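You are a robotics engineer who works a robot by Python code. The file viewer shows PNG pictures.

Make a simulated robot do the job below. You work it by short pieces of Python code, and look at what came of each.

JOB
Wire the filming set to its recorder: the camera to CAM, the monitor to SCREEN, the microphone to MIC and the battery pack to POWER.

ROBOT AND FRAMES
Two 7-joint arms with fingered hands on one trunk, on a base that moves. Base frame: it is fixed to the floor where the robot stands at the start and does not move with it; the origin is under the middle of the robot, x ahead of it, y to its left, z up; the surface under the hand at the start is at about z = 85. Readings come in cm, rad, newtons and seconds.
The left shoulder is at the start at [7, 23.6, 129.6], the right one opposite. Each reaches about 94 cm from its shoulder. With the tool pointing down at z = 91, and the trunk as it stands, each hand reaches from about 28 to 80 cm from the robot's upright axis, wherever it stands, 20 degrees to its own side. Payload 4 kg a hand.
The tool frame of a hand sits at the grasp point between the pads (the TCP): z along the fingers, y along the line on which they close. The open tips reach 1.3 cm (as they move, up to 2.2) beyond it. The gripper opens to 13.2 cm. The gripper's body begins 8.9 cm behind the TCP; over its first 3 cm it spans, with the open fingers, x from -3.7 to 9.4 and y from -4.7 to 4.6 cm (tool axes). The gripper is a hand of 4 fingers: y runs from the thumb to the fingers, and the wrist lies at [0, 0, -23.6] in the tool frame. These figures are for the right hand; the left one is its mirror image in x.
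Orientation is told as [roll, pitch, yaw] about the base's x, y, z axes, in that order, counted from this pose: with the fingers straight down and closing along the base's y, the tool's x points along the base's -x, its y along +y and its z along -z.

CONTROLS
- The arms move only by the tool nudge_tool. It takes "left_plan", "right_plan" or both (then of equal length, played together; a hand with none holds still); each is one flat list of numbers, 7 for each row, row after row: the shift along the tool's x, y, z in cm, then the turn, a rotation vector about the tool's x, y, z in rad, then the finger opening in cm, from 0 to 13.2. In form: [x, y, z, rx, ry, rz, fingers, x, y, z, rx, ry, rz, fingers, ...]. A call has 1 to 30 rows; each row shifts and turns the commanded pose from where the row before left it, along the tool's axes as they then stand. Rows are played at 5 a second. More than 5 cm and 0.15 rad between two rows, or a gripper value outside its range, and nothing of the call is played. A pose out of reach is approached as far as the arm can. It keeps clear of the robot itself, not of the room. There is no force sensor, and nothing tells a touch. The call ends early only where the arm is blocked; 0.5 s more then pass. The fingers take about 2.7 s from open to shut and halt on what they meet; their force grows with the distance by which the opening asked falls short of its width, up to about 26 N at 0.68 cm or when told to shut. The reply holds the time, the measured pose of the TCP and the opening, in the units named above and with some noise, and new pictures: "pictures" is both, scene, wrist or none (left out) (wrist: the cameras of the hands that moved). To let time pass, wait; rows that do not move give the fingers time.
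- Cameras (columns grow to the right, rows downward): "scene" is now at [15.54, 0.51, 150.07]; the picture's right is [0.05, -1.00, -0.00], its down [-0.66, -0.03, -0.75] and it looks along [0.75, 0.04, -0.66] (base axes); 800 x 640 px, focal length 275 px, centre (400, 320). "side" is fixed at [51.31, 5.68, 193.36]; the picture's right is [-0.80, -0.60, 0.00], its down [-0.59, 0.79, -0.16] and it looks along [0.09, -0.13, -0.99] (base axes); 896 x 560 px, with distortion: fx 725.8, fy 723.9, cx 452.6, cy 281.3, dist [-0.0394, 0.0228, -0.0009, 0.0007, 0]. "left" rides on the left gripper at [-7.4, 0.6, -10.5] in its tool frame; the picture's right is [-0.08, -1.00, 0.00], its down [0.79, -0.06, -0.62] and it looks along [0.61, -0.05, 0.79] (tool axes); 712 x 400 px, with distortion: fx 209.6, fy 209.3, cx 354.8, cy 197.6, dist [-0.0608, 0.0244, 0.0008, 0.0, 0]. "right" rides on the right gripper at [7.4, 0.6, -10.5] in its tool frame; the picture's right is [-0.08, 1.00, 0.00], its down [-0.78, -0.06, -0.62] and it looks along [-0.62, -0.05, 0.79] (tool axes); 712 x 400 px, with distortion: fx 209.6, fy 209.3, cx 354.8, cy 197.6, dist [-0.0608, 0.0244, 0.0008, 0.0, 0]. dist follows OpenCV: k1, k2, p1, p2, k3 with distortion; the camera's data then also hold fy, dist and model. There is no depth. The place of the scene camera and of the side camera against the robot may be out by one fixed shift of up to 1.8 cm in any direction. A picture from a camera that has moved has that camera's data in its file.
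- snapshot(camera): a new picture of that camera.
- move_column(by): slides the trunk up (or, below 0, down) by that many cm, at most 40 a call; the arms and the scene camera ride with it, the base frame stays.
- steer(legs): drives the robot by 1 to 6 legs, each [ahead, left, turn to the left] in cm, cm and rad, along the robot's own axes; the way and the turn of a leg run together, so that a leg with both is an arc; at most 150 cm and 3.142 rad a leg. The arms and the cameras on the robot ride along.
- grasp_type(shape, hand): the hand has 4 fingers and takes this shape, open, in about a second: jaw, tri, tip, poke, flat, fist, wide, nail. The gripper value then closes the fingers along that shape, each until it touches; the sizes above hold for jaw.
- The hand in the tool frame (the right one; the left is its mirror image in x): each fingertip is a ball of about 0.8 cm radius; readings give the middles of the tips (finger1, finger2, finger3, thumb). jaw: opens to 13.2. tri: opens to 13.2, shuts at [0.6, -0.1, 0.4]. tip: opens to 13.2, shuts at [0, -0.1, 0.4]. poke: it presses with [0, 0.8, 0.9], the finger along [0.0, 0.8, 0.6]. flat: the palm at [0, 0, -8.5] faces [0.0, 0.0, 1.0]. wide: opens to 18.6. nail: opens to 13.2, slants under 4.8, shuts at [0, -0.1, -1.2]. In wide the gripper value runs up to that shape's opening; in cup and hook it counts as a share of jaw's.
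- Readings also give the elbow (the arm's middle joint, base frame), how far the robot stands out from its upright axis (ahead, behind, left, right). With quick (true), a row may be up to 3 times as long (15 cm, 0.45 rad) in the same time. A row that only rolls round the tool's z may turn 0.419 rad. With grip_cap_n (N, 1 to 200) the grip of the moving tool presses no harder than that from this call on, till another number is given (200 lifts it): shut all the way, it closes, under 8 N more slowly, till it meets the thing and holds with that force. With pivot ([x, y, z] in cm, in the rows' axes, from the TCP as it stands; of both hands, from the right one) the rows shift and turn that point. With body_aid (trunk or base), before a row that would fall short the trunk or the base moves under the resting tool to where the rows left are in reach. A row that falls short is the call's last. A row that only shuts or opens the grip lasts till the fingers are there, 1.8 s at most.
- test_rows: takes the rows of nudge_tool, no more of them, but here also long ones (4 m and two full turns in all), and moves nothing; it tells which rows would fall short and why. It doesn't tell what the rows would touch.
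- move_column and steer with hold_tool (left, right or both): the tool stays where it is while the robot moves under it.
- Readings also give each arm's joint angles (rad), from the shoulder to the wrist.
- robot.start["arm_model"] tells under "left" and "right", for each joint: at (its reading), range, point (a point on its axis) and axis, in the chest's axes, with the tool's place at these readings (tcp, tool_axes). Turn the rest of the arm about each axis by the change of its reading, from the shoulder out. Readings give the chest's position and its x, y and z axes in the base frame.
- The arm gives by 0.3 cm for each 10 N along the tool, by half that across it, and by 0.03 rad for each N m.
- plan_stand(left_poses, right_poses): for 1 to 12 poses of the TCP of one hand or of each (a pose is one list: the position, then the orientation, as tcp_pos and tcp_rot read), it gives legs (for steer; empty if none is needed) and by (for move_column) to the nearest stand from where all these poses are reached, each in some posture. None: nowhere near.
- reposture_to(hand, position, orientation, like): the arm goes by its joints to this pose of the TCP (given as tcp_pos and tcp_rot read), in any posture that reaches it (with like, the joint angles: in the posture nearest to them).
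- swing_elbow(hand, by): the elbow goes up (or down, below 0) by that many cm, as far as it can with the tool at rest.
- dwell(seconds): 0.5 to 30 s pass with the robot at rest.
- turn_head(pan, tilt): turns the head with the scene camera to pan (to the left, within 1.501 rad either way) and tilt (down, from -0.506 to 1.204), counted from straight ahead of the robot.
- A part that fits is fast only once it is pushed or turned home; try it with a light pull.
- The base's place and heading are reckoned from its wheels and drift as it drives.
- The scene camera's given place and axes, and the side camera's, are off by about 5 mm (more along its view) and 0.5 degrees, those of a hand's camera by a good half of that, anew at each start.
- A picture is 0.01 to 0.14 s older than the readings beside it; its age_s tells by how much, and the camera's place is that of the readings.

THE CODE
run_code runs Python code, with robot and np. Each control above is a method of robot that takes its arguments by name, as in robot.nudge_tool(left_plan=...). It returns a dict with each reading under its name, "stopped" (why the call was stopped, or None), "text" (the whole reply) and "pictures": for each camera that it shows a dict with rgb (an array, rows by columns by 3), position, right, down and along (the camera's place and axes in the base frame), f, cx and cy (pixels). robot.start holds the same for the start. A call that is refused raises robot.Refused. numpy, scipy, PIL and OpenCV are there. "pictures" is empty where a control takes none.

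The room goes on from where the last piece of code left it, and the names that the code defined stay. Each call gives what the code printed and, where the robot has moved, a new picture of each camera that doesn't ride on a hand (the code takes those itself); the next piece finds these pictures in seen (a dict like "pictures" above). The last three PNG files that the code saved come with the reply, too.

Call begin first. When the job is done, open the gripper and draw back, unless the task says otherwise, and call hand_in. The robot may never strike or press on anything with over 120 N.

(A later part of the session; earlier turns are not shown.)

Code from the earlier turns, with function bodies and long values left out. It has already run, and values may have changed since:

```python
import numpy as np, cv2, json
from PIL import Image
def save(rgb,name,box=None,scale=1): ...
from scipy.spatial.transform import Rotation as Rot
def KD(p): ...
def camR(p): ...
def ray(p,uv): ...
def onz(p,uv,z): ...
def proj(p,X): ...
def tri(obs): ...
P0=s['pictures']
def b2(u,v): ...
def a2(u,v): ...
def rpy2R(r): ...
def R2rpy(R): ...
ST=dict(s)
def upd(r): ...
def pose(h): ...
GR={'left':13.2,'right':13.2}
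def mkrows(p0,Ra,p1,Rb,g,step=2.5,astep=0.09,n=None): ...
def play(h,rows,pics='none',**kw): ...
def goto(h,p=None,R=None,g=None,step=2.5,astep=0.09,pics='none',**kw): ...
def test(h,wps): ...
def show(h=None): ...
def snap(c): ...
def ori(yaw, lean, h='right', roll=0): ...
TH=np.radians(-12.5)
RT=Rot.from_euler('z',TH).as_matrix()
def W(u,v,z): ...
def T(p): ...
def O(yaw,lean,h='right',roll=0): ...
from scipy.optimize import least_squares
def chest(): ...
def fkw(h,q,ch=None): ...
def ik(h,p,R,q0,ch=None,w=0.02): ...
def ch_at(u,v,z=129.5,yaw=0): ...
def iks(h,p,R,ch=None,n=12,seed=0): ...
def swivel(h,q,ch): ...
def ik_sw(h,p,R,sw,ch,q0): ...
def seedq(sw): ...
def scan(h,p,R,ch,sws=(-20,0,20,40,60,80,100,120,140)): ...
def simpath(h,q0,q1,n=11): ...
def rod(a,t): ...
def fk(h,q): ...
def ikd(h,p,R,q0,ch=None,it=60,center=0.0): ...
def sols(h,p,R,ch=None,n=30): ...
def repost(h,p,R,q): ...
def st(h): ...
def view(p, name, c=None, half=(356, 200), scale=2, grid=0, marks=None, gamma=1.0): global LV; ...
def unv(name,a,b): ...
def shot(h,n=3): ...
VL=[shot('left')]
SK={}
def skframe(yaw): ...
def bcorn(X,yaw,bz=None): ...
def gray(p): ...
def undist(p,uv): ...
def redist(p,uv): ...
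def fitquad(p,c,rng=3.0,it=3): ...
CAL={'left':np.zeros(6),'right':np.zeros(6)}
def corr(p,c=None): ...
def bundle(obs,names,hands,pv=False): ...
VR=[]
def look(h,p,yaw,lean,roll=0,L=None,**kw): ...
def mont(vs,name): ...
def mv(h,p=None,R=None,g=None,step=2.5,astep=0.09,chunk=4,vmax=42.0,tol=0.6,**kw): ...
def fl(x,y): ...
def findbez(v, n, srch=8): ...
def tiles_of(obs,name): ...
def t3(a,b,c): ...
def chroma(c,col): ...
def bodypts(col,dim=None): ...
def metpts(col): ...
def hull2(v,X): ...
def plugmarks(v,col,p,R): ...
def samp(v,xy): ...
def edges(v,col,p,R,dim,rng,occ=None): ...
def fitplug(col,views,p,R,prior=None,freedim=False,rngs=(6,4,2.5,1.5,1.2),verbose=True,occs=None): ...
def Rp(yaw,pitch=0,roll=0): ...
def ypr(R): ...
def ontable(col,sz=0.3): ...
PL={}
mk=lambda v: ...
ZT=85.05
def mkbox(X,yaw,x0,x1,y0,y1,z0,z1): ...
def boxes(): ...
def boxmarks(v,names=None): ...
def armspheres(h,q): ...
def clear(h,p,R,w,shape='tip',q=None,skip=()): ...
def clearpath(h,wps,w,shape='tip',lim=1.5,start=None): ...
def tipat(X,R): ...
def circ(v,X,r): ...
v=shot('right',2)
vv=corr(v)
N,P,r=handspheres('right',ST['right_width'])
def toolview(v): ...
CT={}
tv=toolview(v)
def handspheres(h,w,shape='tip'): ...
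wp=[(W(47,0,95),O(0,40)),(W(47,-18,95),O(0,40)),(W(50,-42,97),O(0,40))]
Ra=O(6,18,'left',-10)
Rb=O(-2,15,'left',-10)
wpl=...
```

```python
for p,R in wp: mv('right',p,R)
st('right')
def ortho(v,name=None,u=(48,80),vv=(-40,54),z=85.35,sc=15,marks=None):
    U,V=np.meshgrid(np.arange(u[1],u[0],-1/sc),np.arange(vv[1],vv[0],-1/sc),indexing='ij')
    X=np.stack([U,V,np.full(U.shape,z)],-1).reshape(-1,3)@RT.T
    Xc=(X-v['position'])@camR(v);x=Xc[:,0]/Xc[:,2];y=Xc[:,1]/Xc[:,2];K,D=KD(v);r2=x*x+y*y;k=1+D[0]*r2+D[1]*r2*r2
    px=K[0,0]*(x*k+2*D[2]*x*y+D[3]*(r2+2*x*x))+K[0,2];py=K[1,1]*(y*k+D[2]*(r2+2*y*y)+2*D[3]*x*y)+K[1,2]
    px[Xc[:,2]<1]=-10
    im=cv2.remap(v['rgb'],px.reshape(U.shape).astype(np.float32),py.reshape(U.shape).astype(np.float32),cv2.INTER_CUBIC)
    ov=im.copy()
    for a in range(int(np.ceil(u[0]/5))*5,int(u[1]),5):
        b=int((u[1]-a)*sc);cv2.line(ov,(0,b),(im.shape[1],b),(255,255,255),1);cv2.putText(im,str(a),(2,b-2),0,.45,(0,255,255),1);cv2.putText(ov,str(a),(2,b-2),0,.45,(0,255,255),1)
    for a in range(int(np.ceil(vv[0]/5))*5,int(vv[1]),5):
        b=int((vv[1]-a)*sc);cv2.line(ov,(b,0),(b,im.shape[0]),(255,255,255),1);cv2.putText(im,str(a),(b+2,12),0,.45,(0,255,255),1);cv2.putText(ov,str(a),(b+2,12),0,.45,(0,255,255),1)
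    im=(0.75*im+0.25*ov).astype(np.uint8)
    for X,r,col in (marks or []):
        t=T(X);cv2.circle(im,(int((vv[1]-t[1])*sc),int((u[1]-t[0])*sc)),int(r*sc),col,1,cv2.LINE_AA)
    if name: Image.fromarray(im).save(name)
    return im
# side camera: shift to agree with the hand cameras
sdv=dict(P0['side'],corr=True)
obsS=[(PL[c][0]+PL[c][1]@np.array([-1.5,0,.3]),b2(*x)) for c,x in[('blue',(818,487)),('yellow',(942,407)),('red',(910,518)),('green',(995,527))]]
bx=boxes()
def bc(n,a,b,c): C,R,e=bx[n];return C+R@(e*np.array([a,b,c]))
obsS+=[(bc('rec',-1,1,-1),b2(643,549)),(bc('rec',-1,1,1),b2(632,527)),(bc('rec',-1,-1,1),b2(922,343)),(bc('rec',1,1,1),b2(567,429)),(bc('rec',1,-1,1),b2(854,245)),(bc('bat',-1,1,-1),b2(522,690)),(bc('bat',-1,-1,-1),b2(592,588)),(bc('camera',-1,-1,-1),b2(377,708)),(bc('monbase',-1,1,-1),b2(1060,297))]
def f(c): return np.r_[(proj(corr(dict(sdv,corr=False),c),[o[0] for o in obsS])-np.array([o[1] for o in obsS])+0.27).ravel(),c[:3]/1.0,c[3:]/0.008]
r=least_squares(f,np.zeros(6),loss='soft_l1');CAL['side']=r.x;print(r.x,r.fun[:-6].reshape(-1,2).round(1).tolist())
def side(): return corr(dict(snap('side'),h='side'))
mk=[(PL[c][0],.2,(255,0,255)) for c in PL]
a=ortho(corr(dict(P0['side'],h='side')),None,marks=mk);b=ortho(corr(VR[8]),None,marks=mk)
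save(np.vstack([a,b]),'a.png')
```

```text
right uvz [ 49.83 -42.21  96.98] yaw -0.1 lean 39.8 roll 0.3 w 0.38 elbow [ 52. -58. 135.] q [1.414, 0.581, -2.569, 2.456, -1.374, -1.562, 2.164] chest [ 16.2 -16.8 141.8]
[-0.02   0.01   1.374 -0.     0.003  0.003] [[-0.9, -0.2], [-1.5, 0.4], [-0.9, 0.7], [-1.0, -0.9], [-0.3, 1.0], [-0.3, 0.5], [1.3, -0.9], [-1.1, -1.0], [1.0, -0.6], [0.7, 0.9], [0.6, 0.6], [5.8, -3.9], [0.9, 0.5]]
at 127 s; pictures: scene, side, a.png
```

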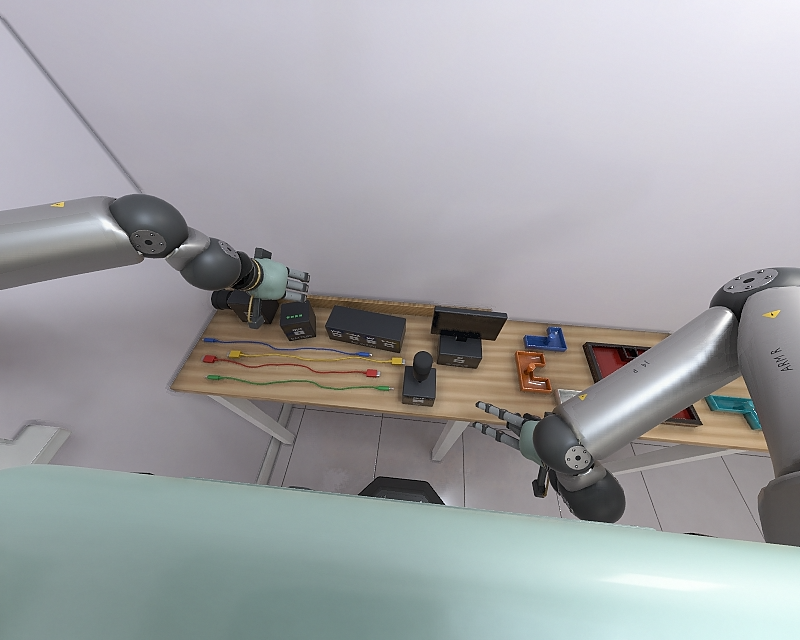

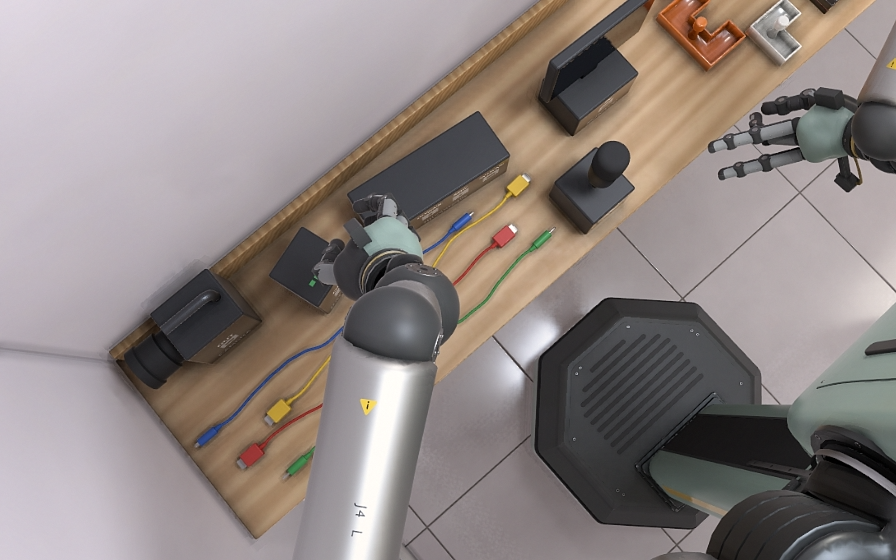

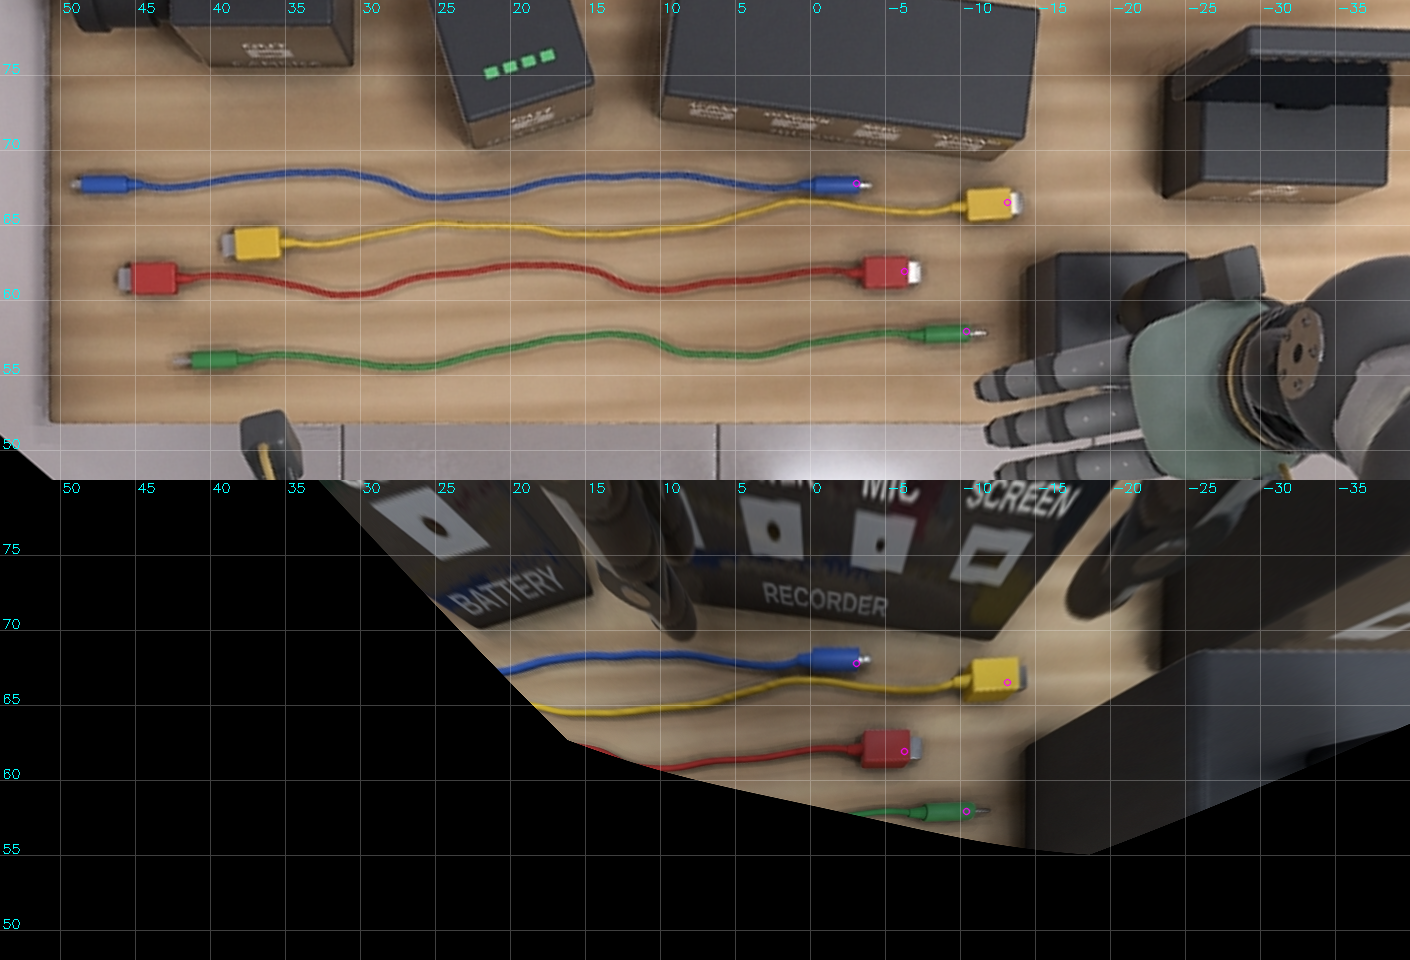

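```python
CT['left']=(np.array([-7.43,.57,-10.48]),CT['left'][1]);CT['right']=(np.array([7.45,.59,-10.53]),CT['right'][1])
def cpose(v):
    # tool pose from the (corrected) camera pose
    vv=corr(v);tv=toolview(v);R=camR(vv)@camR(tv).T;return vv['position']-R@tv['position'],R
def localize(v,names=None,verbose=True,sp=0.06,sr=0.003):
    vv=corr(v);obs=[]
    for n in names or SK:
        X,yw=SK[n];d=X-vv['position'];dist=np.linalg.norm(d)
        if dist>45 or d@camR(vv)[:,2]<0.45*dist or d@skframe(yw)[0]<0.4*dist: continue
        c=proj(vv,bcorn(X,yw))
        if c.min()<8 or c[:,0].max()>703 or c[:,1].max()>391: continue
        try: o=findbez(v,n,3)
        except Exception as e: continue
        dd=o[2]-c
        if o[3]<0.25 and np.abs(dd-dd.mean(0)).max()<0.9 and np.abs(dd.mean(0)).max()<4: obs.append(o)
    def f(x):
        w=corr(dict(vv,corr=False),x);r=[]
        for _,n,cc,q in obs:
            c=proj(w,bcorn(*SK[n]));m=c.mean(0);c=c+(0.3 if v['h']=='left' else .1)*(c-m)/np.linalg.norm(c-m,axis=1,keepdims=True);r.append((c-cc).ravel()/.25)
        return np.concatenate(r+[x[:3]/sp,x[3:]/sr])
    r=least_squares(f,np.zeros(6),loss='soft_l1',x_scale='jac')
    if verbose: print('loc',[o[1] for o in obs],r.x[:3].round(2),np.degrees(r.x[3:]).round(2),'rms %.2f'%(r.fun[:-6].std()*.25 if obs else 0))
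    w=corr(dict(vv,corr=False),r.x);w['bez']=obs;w['raw']=v;return w
def wpose(w):
    tv=toolview(w.get('raw',w));R=camR(w)@camR(tv).T;return w['position']-R@tv['position'],R
def rel(h,d=(0,0,0),rv=(0,0,0),g=None,n=None,step=0.5,**kw):
    # shift d and turn rv, both in base axes
    p,R=pose(h)
    if g is not None: GR[h]=g
    r=play(h,mkrows(p,R,p+np.array(d,float),Rot.from_rotvec(rv).as_matrix()@R,GR[h],step,0.05,n),**kw)
    if r.get('stopped') or 'short' in r['text']: print(r['text'][-500:])
    return r
def path(h,wps,w=None,shape='tip',lim=0.8,**kw):
    clearpath(h,wps,GR[h] if w is None else w,shape,lim);t=test(h,wps);print(t.split('\n')[0])
    return 'every row is in reach' in t
upd(robot.grasp_type(shape='tip',hand='left'));goto('left',g=1.8);upd(robot.dwell(seconds=2))
Ra=O(-92,20,'left')
wp=[(W(64,10,104),O(-40,30,'left')),(tipat(W(64.7,9.5,97),Ra),Ra),(tipat(W(64.7,9.5,88),Ra),Ra)]
if path('left',wp+[(tipat(W(64.7,9.5,85.9),Ra),Ra)]):
    for p,R in wp: mv('left',p,R)
    st('left');v=shot('left',2);w=localize(v);p,R=wpose(w);print(T(p),T(cpose(v)[0]),ST['left_fingertips'])
    tips=[p+R@np.array(x) for x in ST['left_fingertips']]
    view(v,'a.png',marks=[(circ(w,x,.8),(255,0,0)) for x in tips]);ortho(w,'b.png',(50,75),(-16,22),85.28,36,marks=[(x,.8,(255,0,255)) for x in tips])
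```

```text
clear left [(('f2tip', 'table'), (0.05, 4.0)), (('thtip', 'table'), (0.05, 4.0)), (('f1', 'table'), (0.7, 4.0))] jmargin 0.28
every row is in reach
left uvz [64.54  9.55 88.36] yaw -92.3 lean 20.1 roll 0.0 w 1.75 elbow [ 46.  32. 136.] q [1.41, 0.883, -2.129, 1.573, -0.675, 0.18, -0.927] chest [ 16.4 -16.9 141.7]
loc [] [0. 0. 0.] [0. 0. 0.] rms 0.00
[64.727  9.616 88.296] [64.727  9.616 88.296] [[-2.33, 10.29, -1.27], [-0.01, 1.73, 0.54], [2.28, 10.01, -1.02], [0.05, -1.96, 0.41]]
at 140 s; pictures: scene, side, a.png, b.png
```

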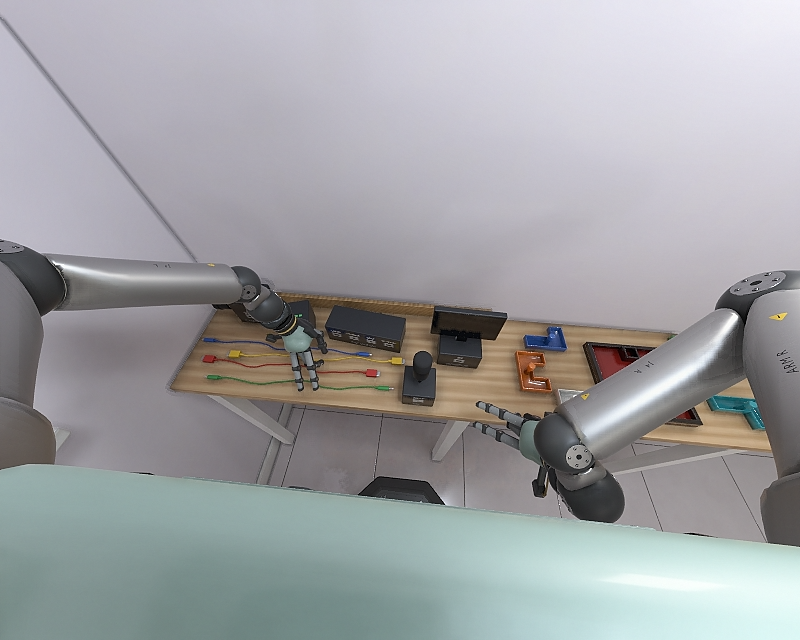

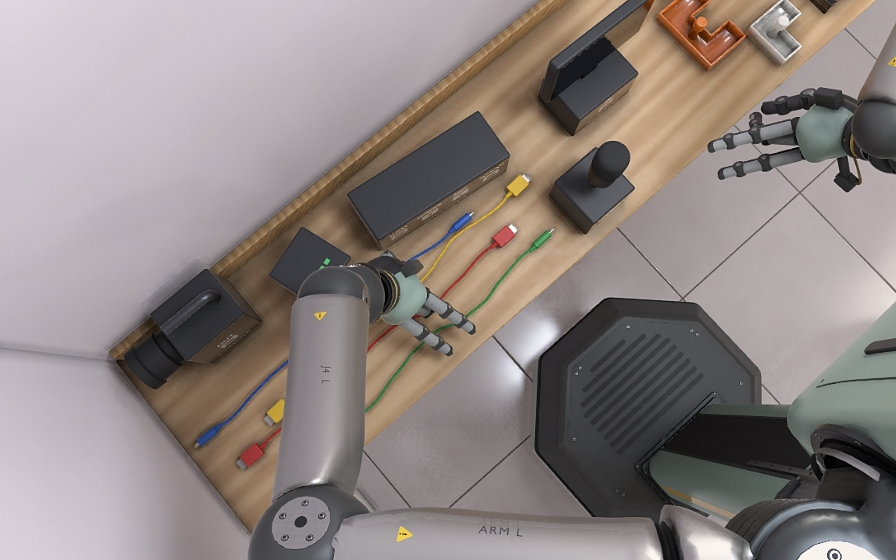

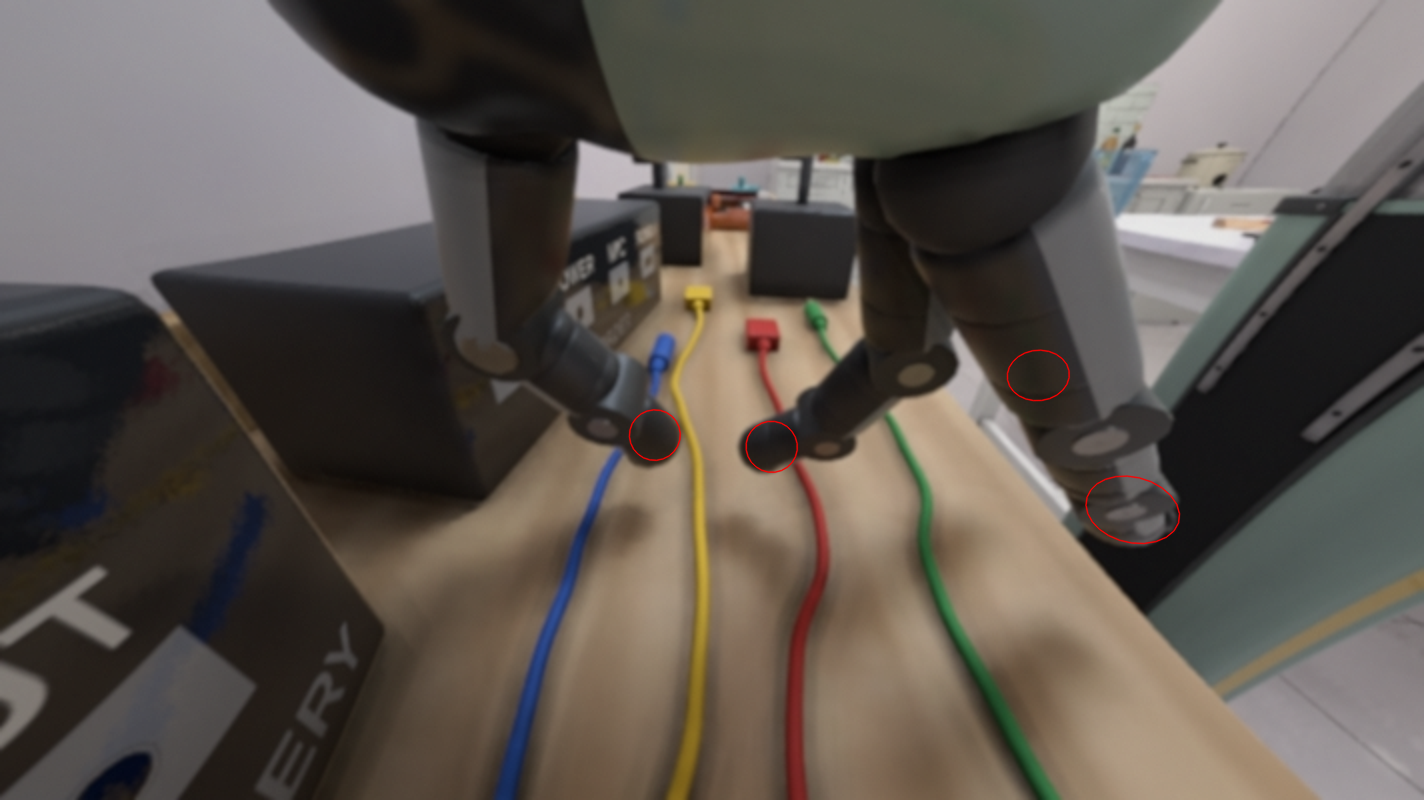

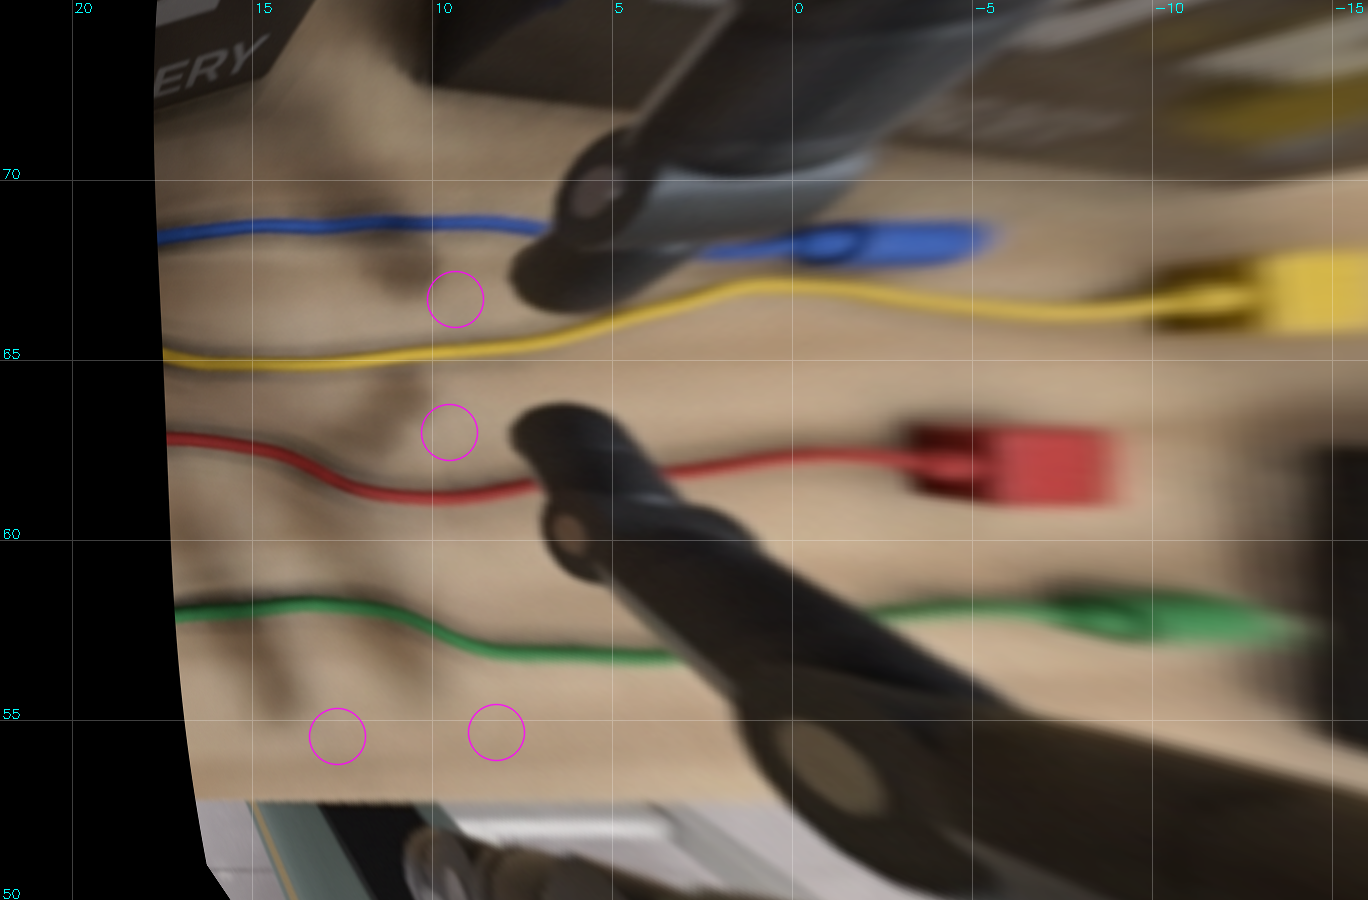

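```python
rel('left',W(0.4,0,-1.0))
log=[]
def descend(h,n,dz=0.15,stop=True):
    out=[];z0=None
    for i in range(n+1):
        if i: rel(h,(0,0,-dz))
        v=shot(h,1);p,R=cpose(v);out.append(v)
        if z0 is None: z0=p[2]
        ft=np.array(ST[h+'_fingertips'])
        lag=p[2]-(z0-i*dz)
        print('%2d z %.2f lag %.2f tipz %.2f'%(i,p[2],lag,(p+R@np.array([0,0,.4]))[2]),ST[h+'_tcp_pos'][2],ft[[0,1,3]].ravel(),ST[h+'_width'])
        if stop and lag>0.12: break
    return out
D=descend('left',11)
view(D[-1],'a.png',(356,180),(120,70),5,20)
```

```text
0 z 87.29 lag 0.00 tipz 86.92 87.45 [-2.33 10.29 -1.27 -0.01  1.73  0.54  0.05 -1.96  0.41] 1.75
 1 z 87.26 lag 0.12 tipz 86.89 87.27 [-2.33 10.29 -1.27 -0.01  1.73  0.54  0.05 -1.96  0.41] 1.75
at 141 s; pictures: scene, side, a.png
```

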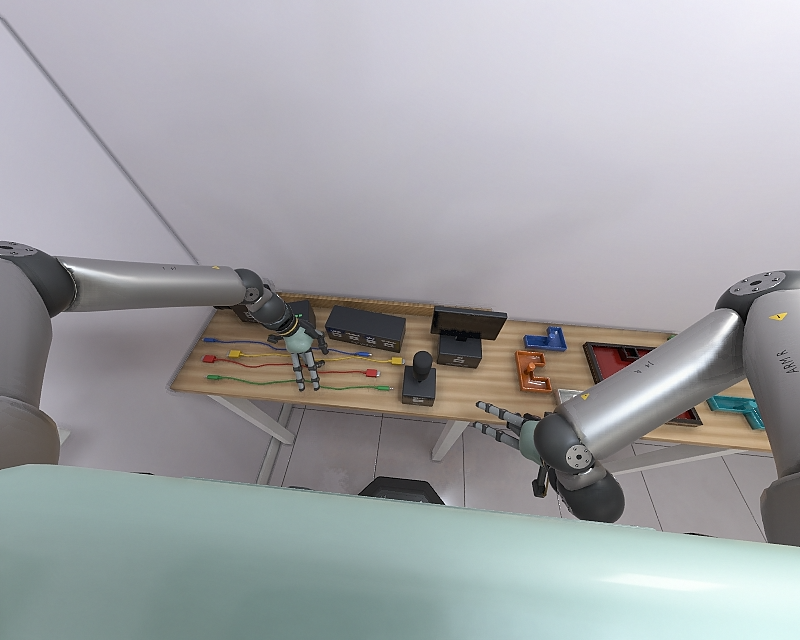

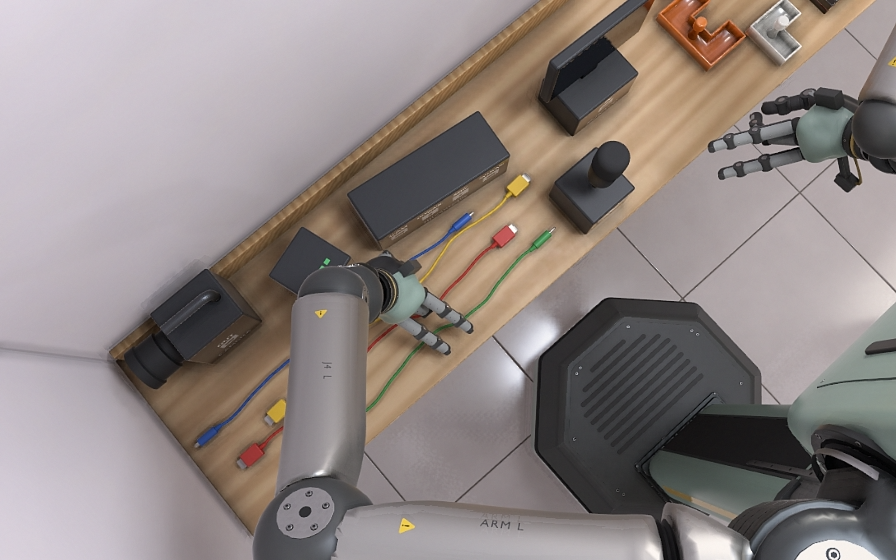

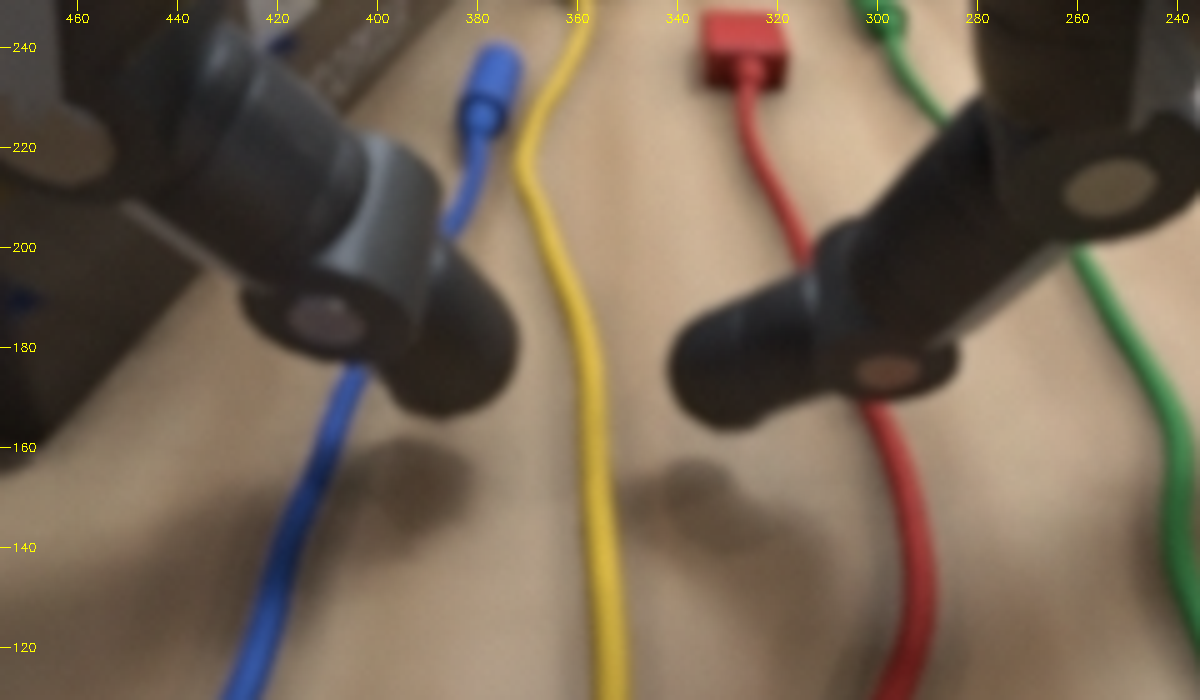

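```python
def descend(h,n,dz=0.15,thr=0.22):
    out=[];z0=None
    for i in range(n+1):
        if i: rel(h,(0,0,-dz))
        upd(robot.dwell(seconds=0.5))
        v=shot(h,1);p,R=cpose(v);out.append(v)
        if z0 is None: z0=p[2];ft0=np.array(ST[h+'_fingertips'])
        ft=np.array(ST[h+'_fingertips'])
        lag=p[2]-(z0-i*dz)
        print('%2d'%i,T(p).round(2),'lag %.2f tipz %.2f'%(lag,(p+R@np.array([0,0,.4]))[2]),ST[h+'_tcp_pos'][2],(ft-ft0)[[0,1,3]].ravel().round(2),ST[h+'_width'])
        if lag>thr or np.abs(ft-ft0).max()>0.12: break
    return out
D=descend('left',10)
view(D[-1],'a.png',(356,180),(120,70),5,20)
```

```text
0 [65.07  9.73 87.26] lag 0.00 tipz 86.89 87.27 [0. 0. 0. 0. 0. 0. 0. 0. 0.] 1.75
 1 [65.18  9.78 87.08] lag -0.03 tipz 86.71 87.14 [0. 0. 0. 0. 0. 0. 0. 0. 0.] 1.75
 2 [65.07  9.68 87.04] lag 0.07 tipz 86.66 87.02 [0. 0. 0. 0. 0. 0. 0. 0. 0.] 1.75
 3 [65.06  9.77 86.74] lag -0.08 tipz 86.36 86.69 [0. 0. 0. 0. 0. 0. 0. 0. 0.] 1.75
 4 [65.11  9.66 86.6 ] lag -0.06 tipz 86.23 86.59 [0. 0. 0. 0. 0. 0. 0. 0. 0.] 1.75
 5 [65.15  9.62 86.57] lag 0.06 tipz 86.20 86.55 [0. 0. 0. 0. 0. 0. 0. 0. 0.] 1.75
 6 [65.25  9.7  86.59] lag 0.23 tipz 86.22 86.48 [ 0.    0.    0.    0.    0.    0.   -0.11  0.16 -0.11] 1.79
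at 148 s; pictures: scene, side, a.png
```

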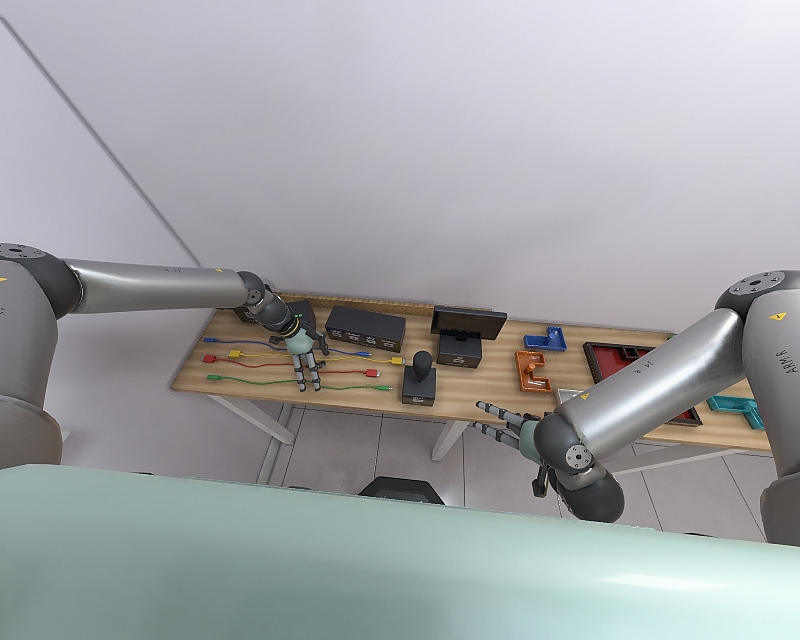

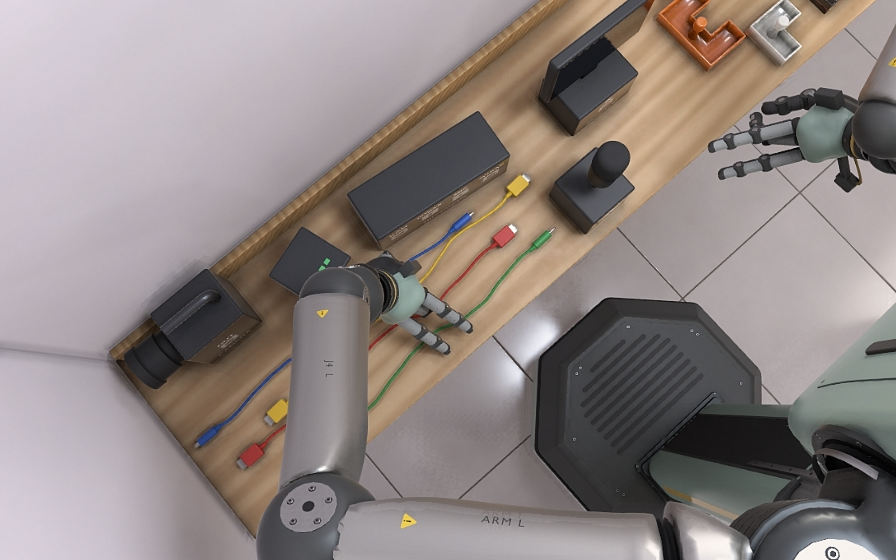

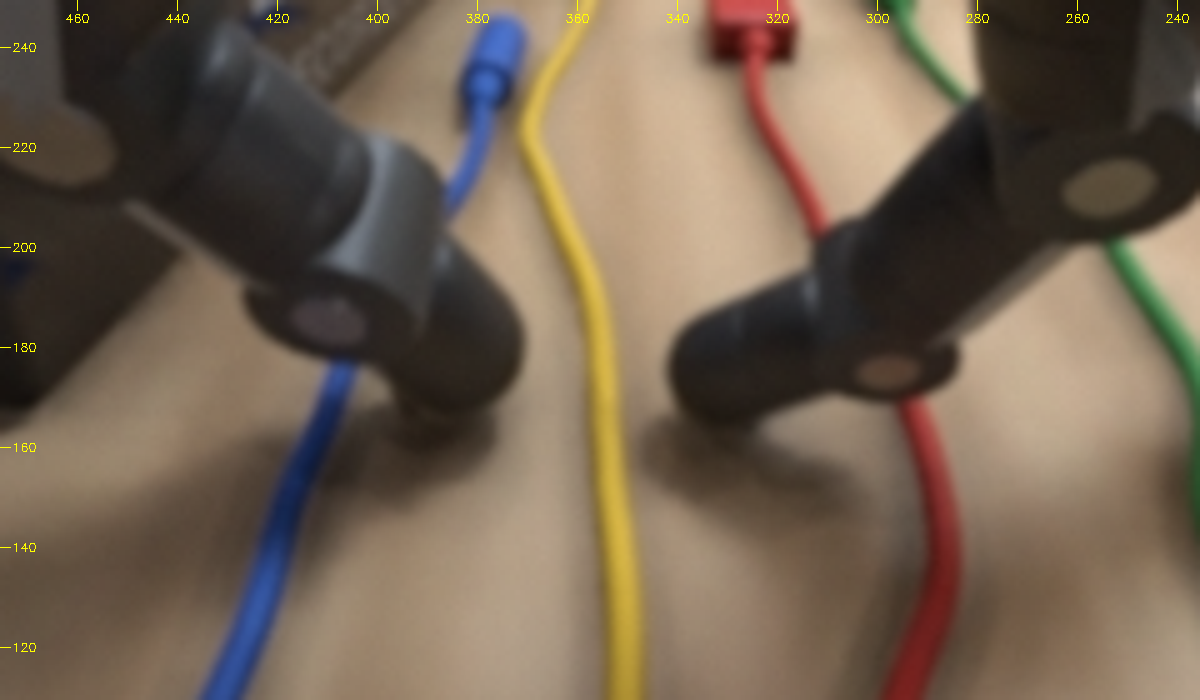

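```python
def track(a,b,c,half=(12,10),init=(0,0)):
    ga=cv2.GaussianBlur(gray(a).astype(np.float32),(0,0),.7);gb=cv2.GaussianBlur(gray(b).astype(np.float32),(0,0),.7)
    x0,y0=int(c[0]-half[0]),int(c[1]-half[1]);t=ga[y0:y0+2*half[1],x0:x0+2*half[0]]
    M=np.array([[1,0,x0+init[0]],[0,1,y0+init[1]]],np.float32)
    cc,M=cv2.findTransformECC(t,gb,M,cv2.MOTION_TRANSLATION,(3,100,1e-5),None,1);return M[:,2]-[x0,y0]
c0=corr(D[0]);X=onz(c0,(326,240),85.9)[0]
for v in D:
    pr=proj(corr(v),X)[0]-proj(c0,X)[0];print('seen',track(D[0],v,(326,240),(14,12),pr).round(2),'by readings',pr.round(2))
rel('left',(0,0,0.12))
rel('left',g=0.0,n=1,grip_cap_n=8);upd(robot.dwell(seconds=1));print(ST['left_width'],ST['left_fingertips'])
v1=shot('left',1)
rel('left',(0,0,1.5));upd(robot.dwell(seconds=.5));print(ST['left_width'],ST['left_fingertips'])
v2=shot('left',1)
save(np.vstack([view(v1,None,(356,180),(120,60),5,20),view(v2,None,(356,180),(120,60),5,20)]),'a.png')
```

```text
seen [0. 0.] by readings [0. 0.]
seen [-0.91  1.43] by readings [-1.09  1.58]
seen [-0.47  2.08] by readings [-0.45  1.63]
seen [-0.56  3.77] by readings [-0.3   4.38]
seen [-0.79  5.07] by readings [-1.06  4.98]
seen [-1.1   5.16] by readings [-1.53  5.17]
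seen [-1.47  5.31] by readings [-2.03  5.28]
0.0 [[-2.33, 10.29, -1.27], [0.01, 0.5, 0.65], [2.33, 10.38, -1.19], [0.05, -0.96, 0.53]]
0.0 [[-2.27, 9.17, -0.32], [0.01, 0.6, 0.58], [2.26, 8.89, -0.18], [0.01, -0.62, 0.47]]
at 152 s; pictures: scene, side, a.png
```

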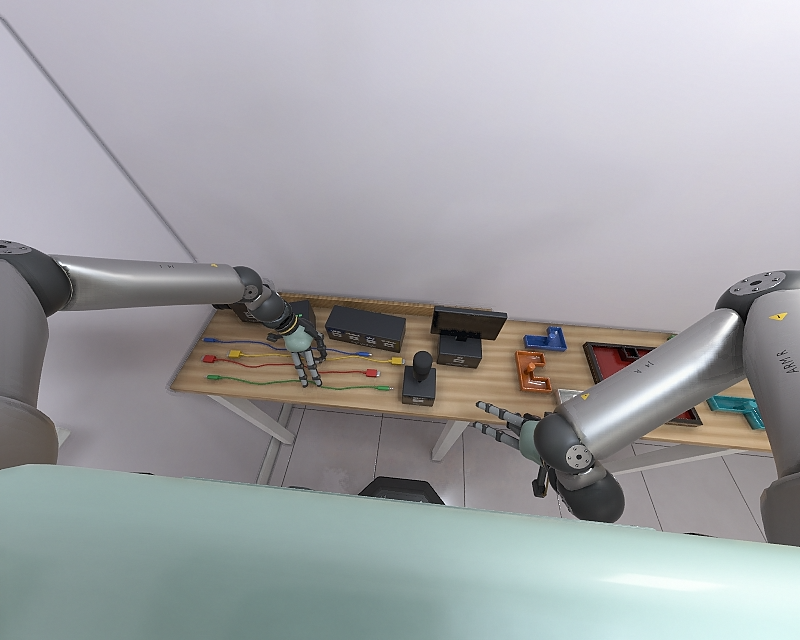

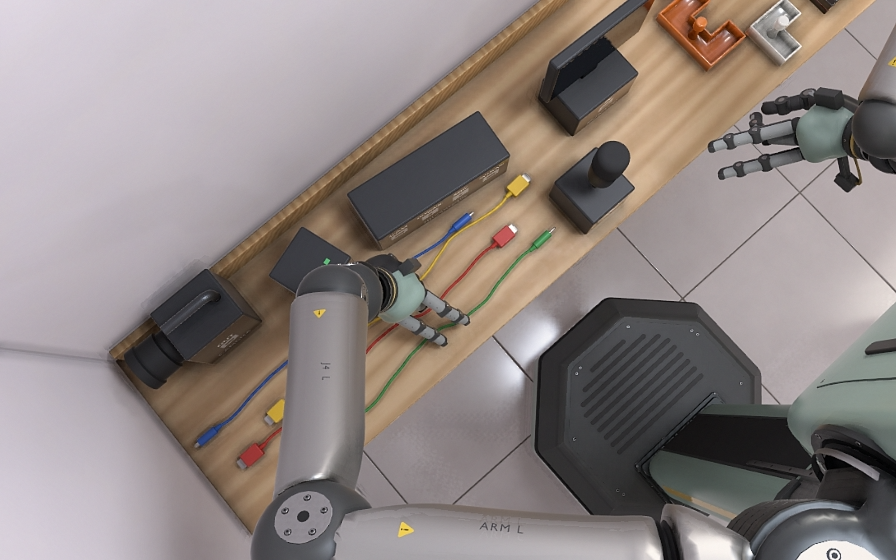

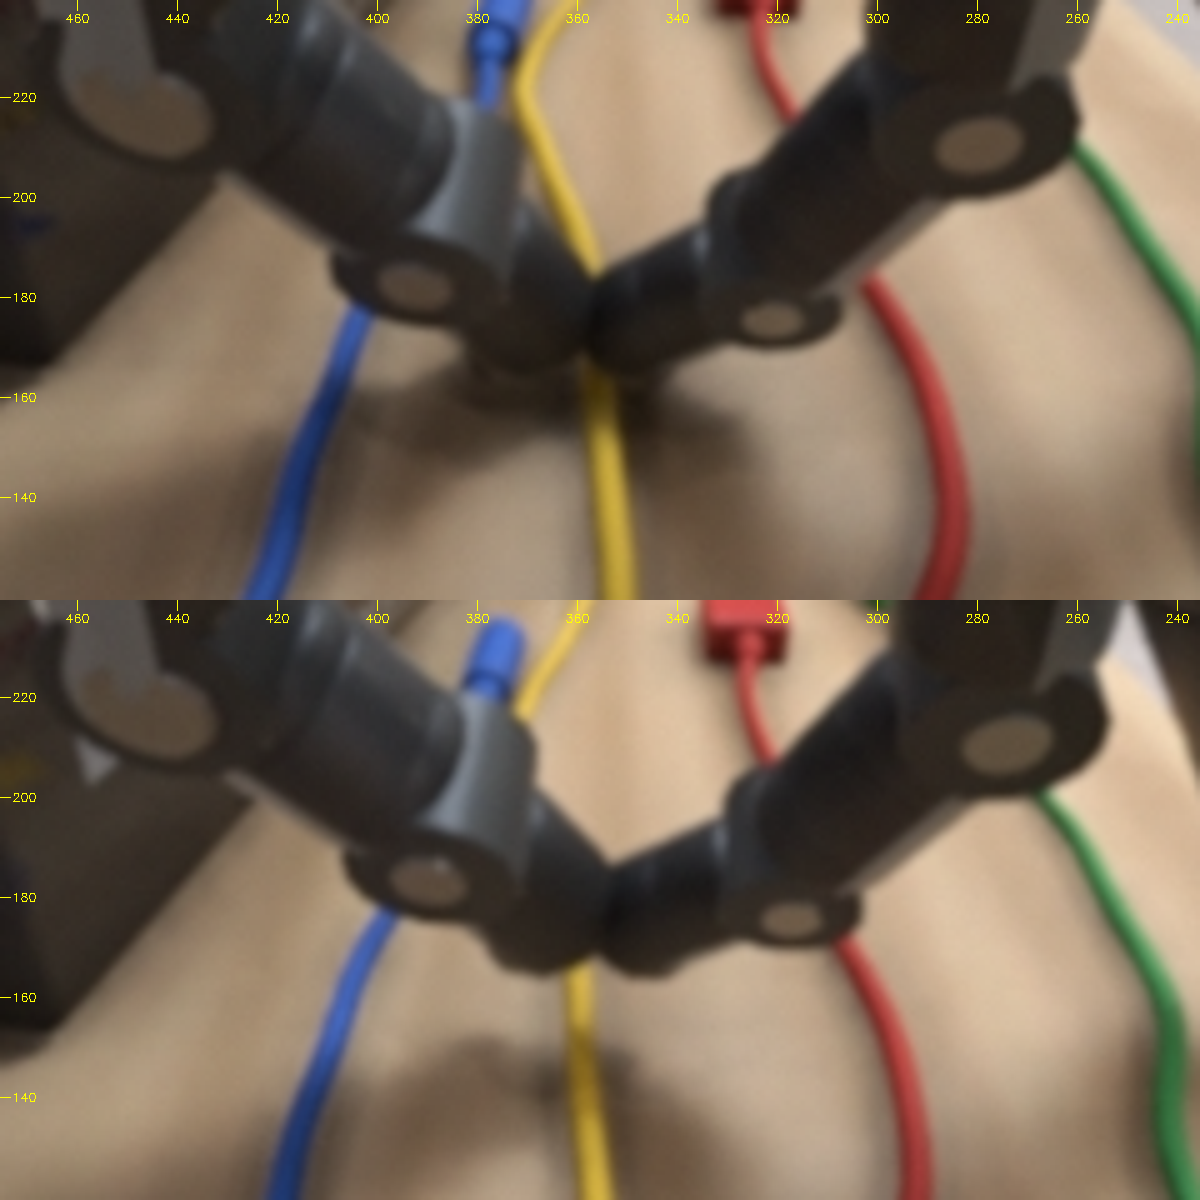

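```python
rel('left',(0,0,6),step=1.5)
for i in range(3): upd(robot.dwell(seconds=1.5));print(ST['left_width'],ST['left_fingertips'])
rel('left',g=1.0,n=1);upd(robot.dwell(seconds=1.5));print('open',ST['left_width'],ST['left_fingertips'])
mv('left',W(62,9.5,98))
upd(robot.grasp_type(shape='poke',hand='left'));upd(robot.dwell(seconds=1));print('poke',ST['left_width'],ST['left_fingertips'])
v=shot('left',1);view(v,'a.png')
save(snap('scene')['rgb'],'b.png',(230,250,400,420),5)
```

```text
0.0 [[-2.32, 8.84, -0.08], [0.01, 0.6, 0.58], [2.3, 8.82, -0.08], [0.01, -0.62, 0.47]]
0.0 [[-2.32, 8.84, -0.08], [0.01, 0.6, 0.58], [2.3, 8.82, -0.08], [0.01, -0.62, 0.47]]
0.0 [[-2.32, 8.84, -0.08], [0.01, 0.6, 0.58], [2.3, 8.82, -0.08], [0.01, -0.62, 0.47]]
open 0.95 [[-2.29, 10.35, -1.25], [0.0, 1.29, 0.51], [2.3, 10.17, -1.25], [0.03, -1.47, 0.37]]
poke 0.0 [[-2.34, 1.12, -3.28], [0.0, 1.1, -3.32], [2.36, 1.12, -3.34], [0.03, 0.13, 0.27]]
at 166 s; pictures: scene, side, a.png, b.png
```

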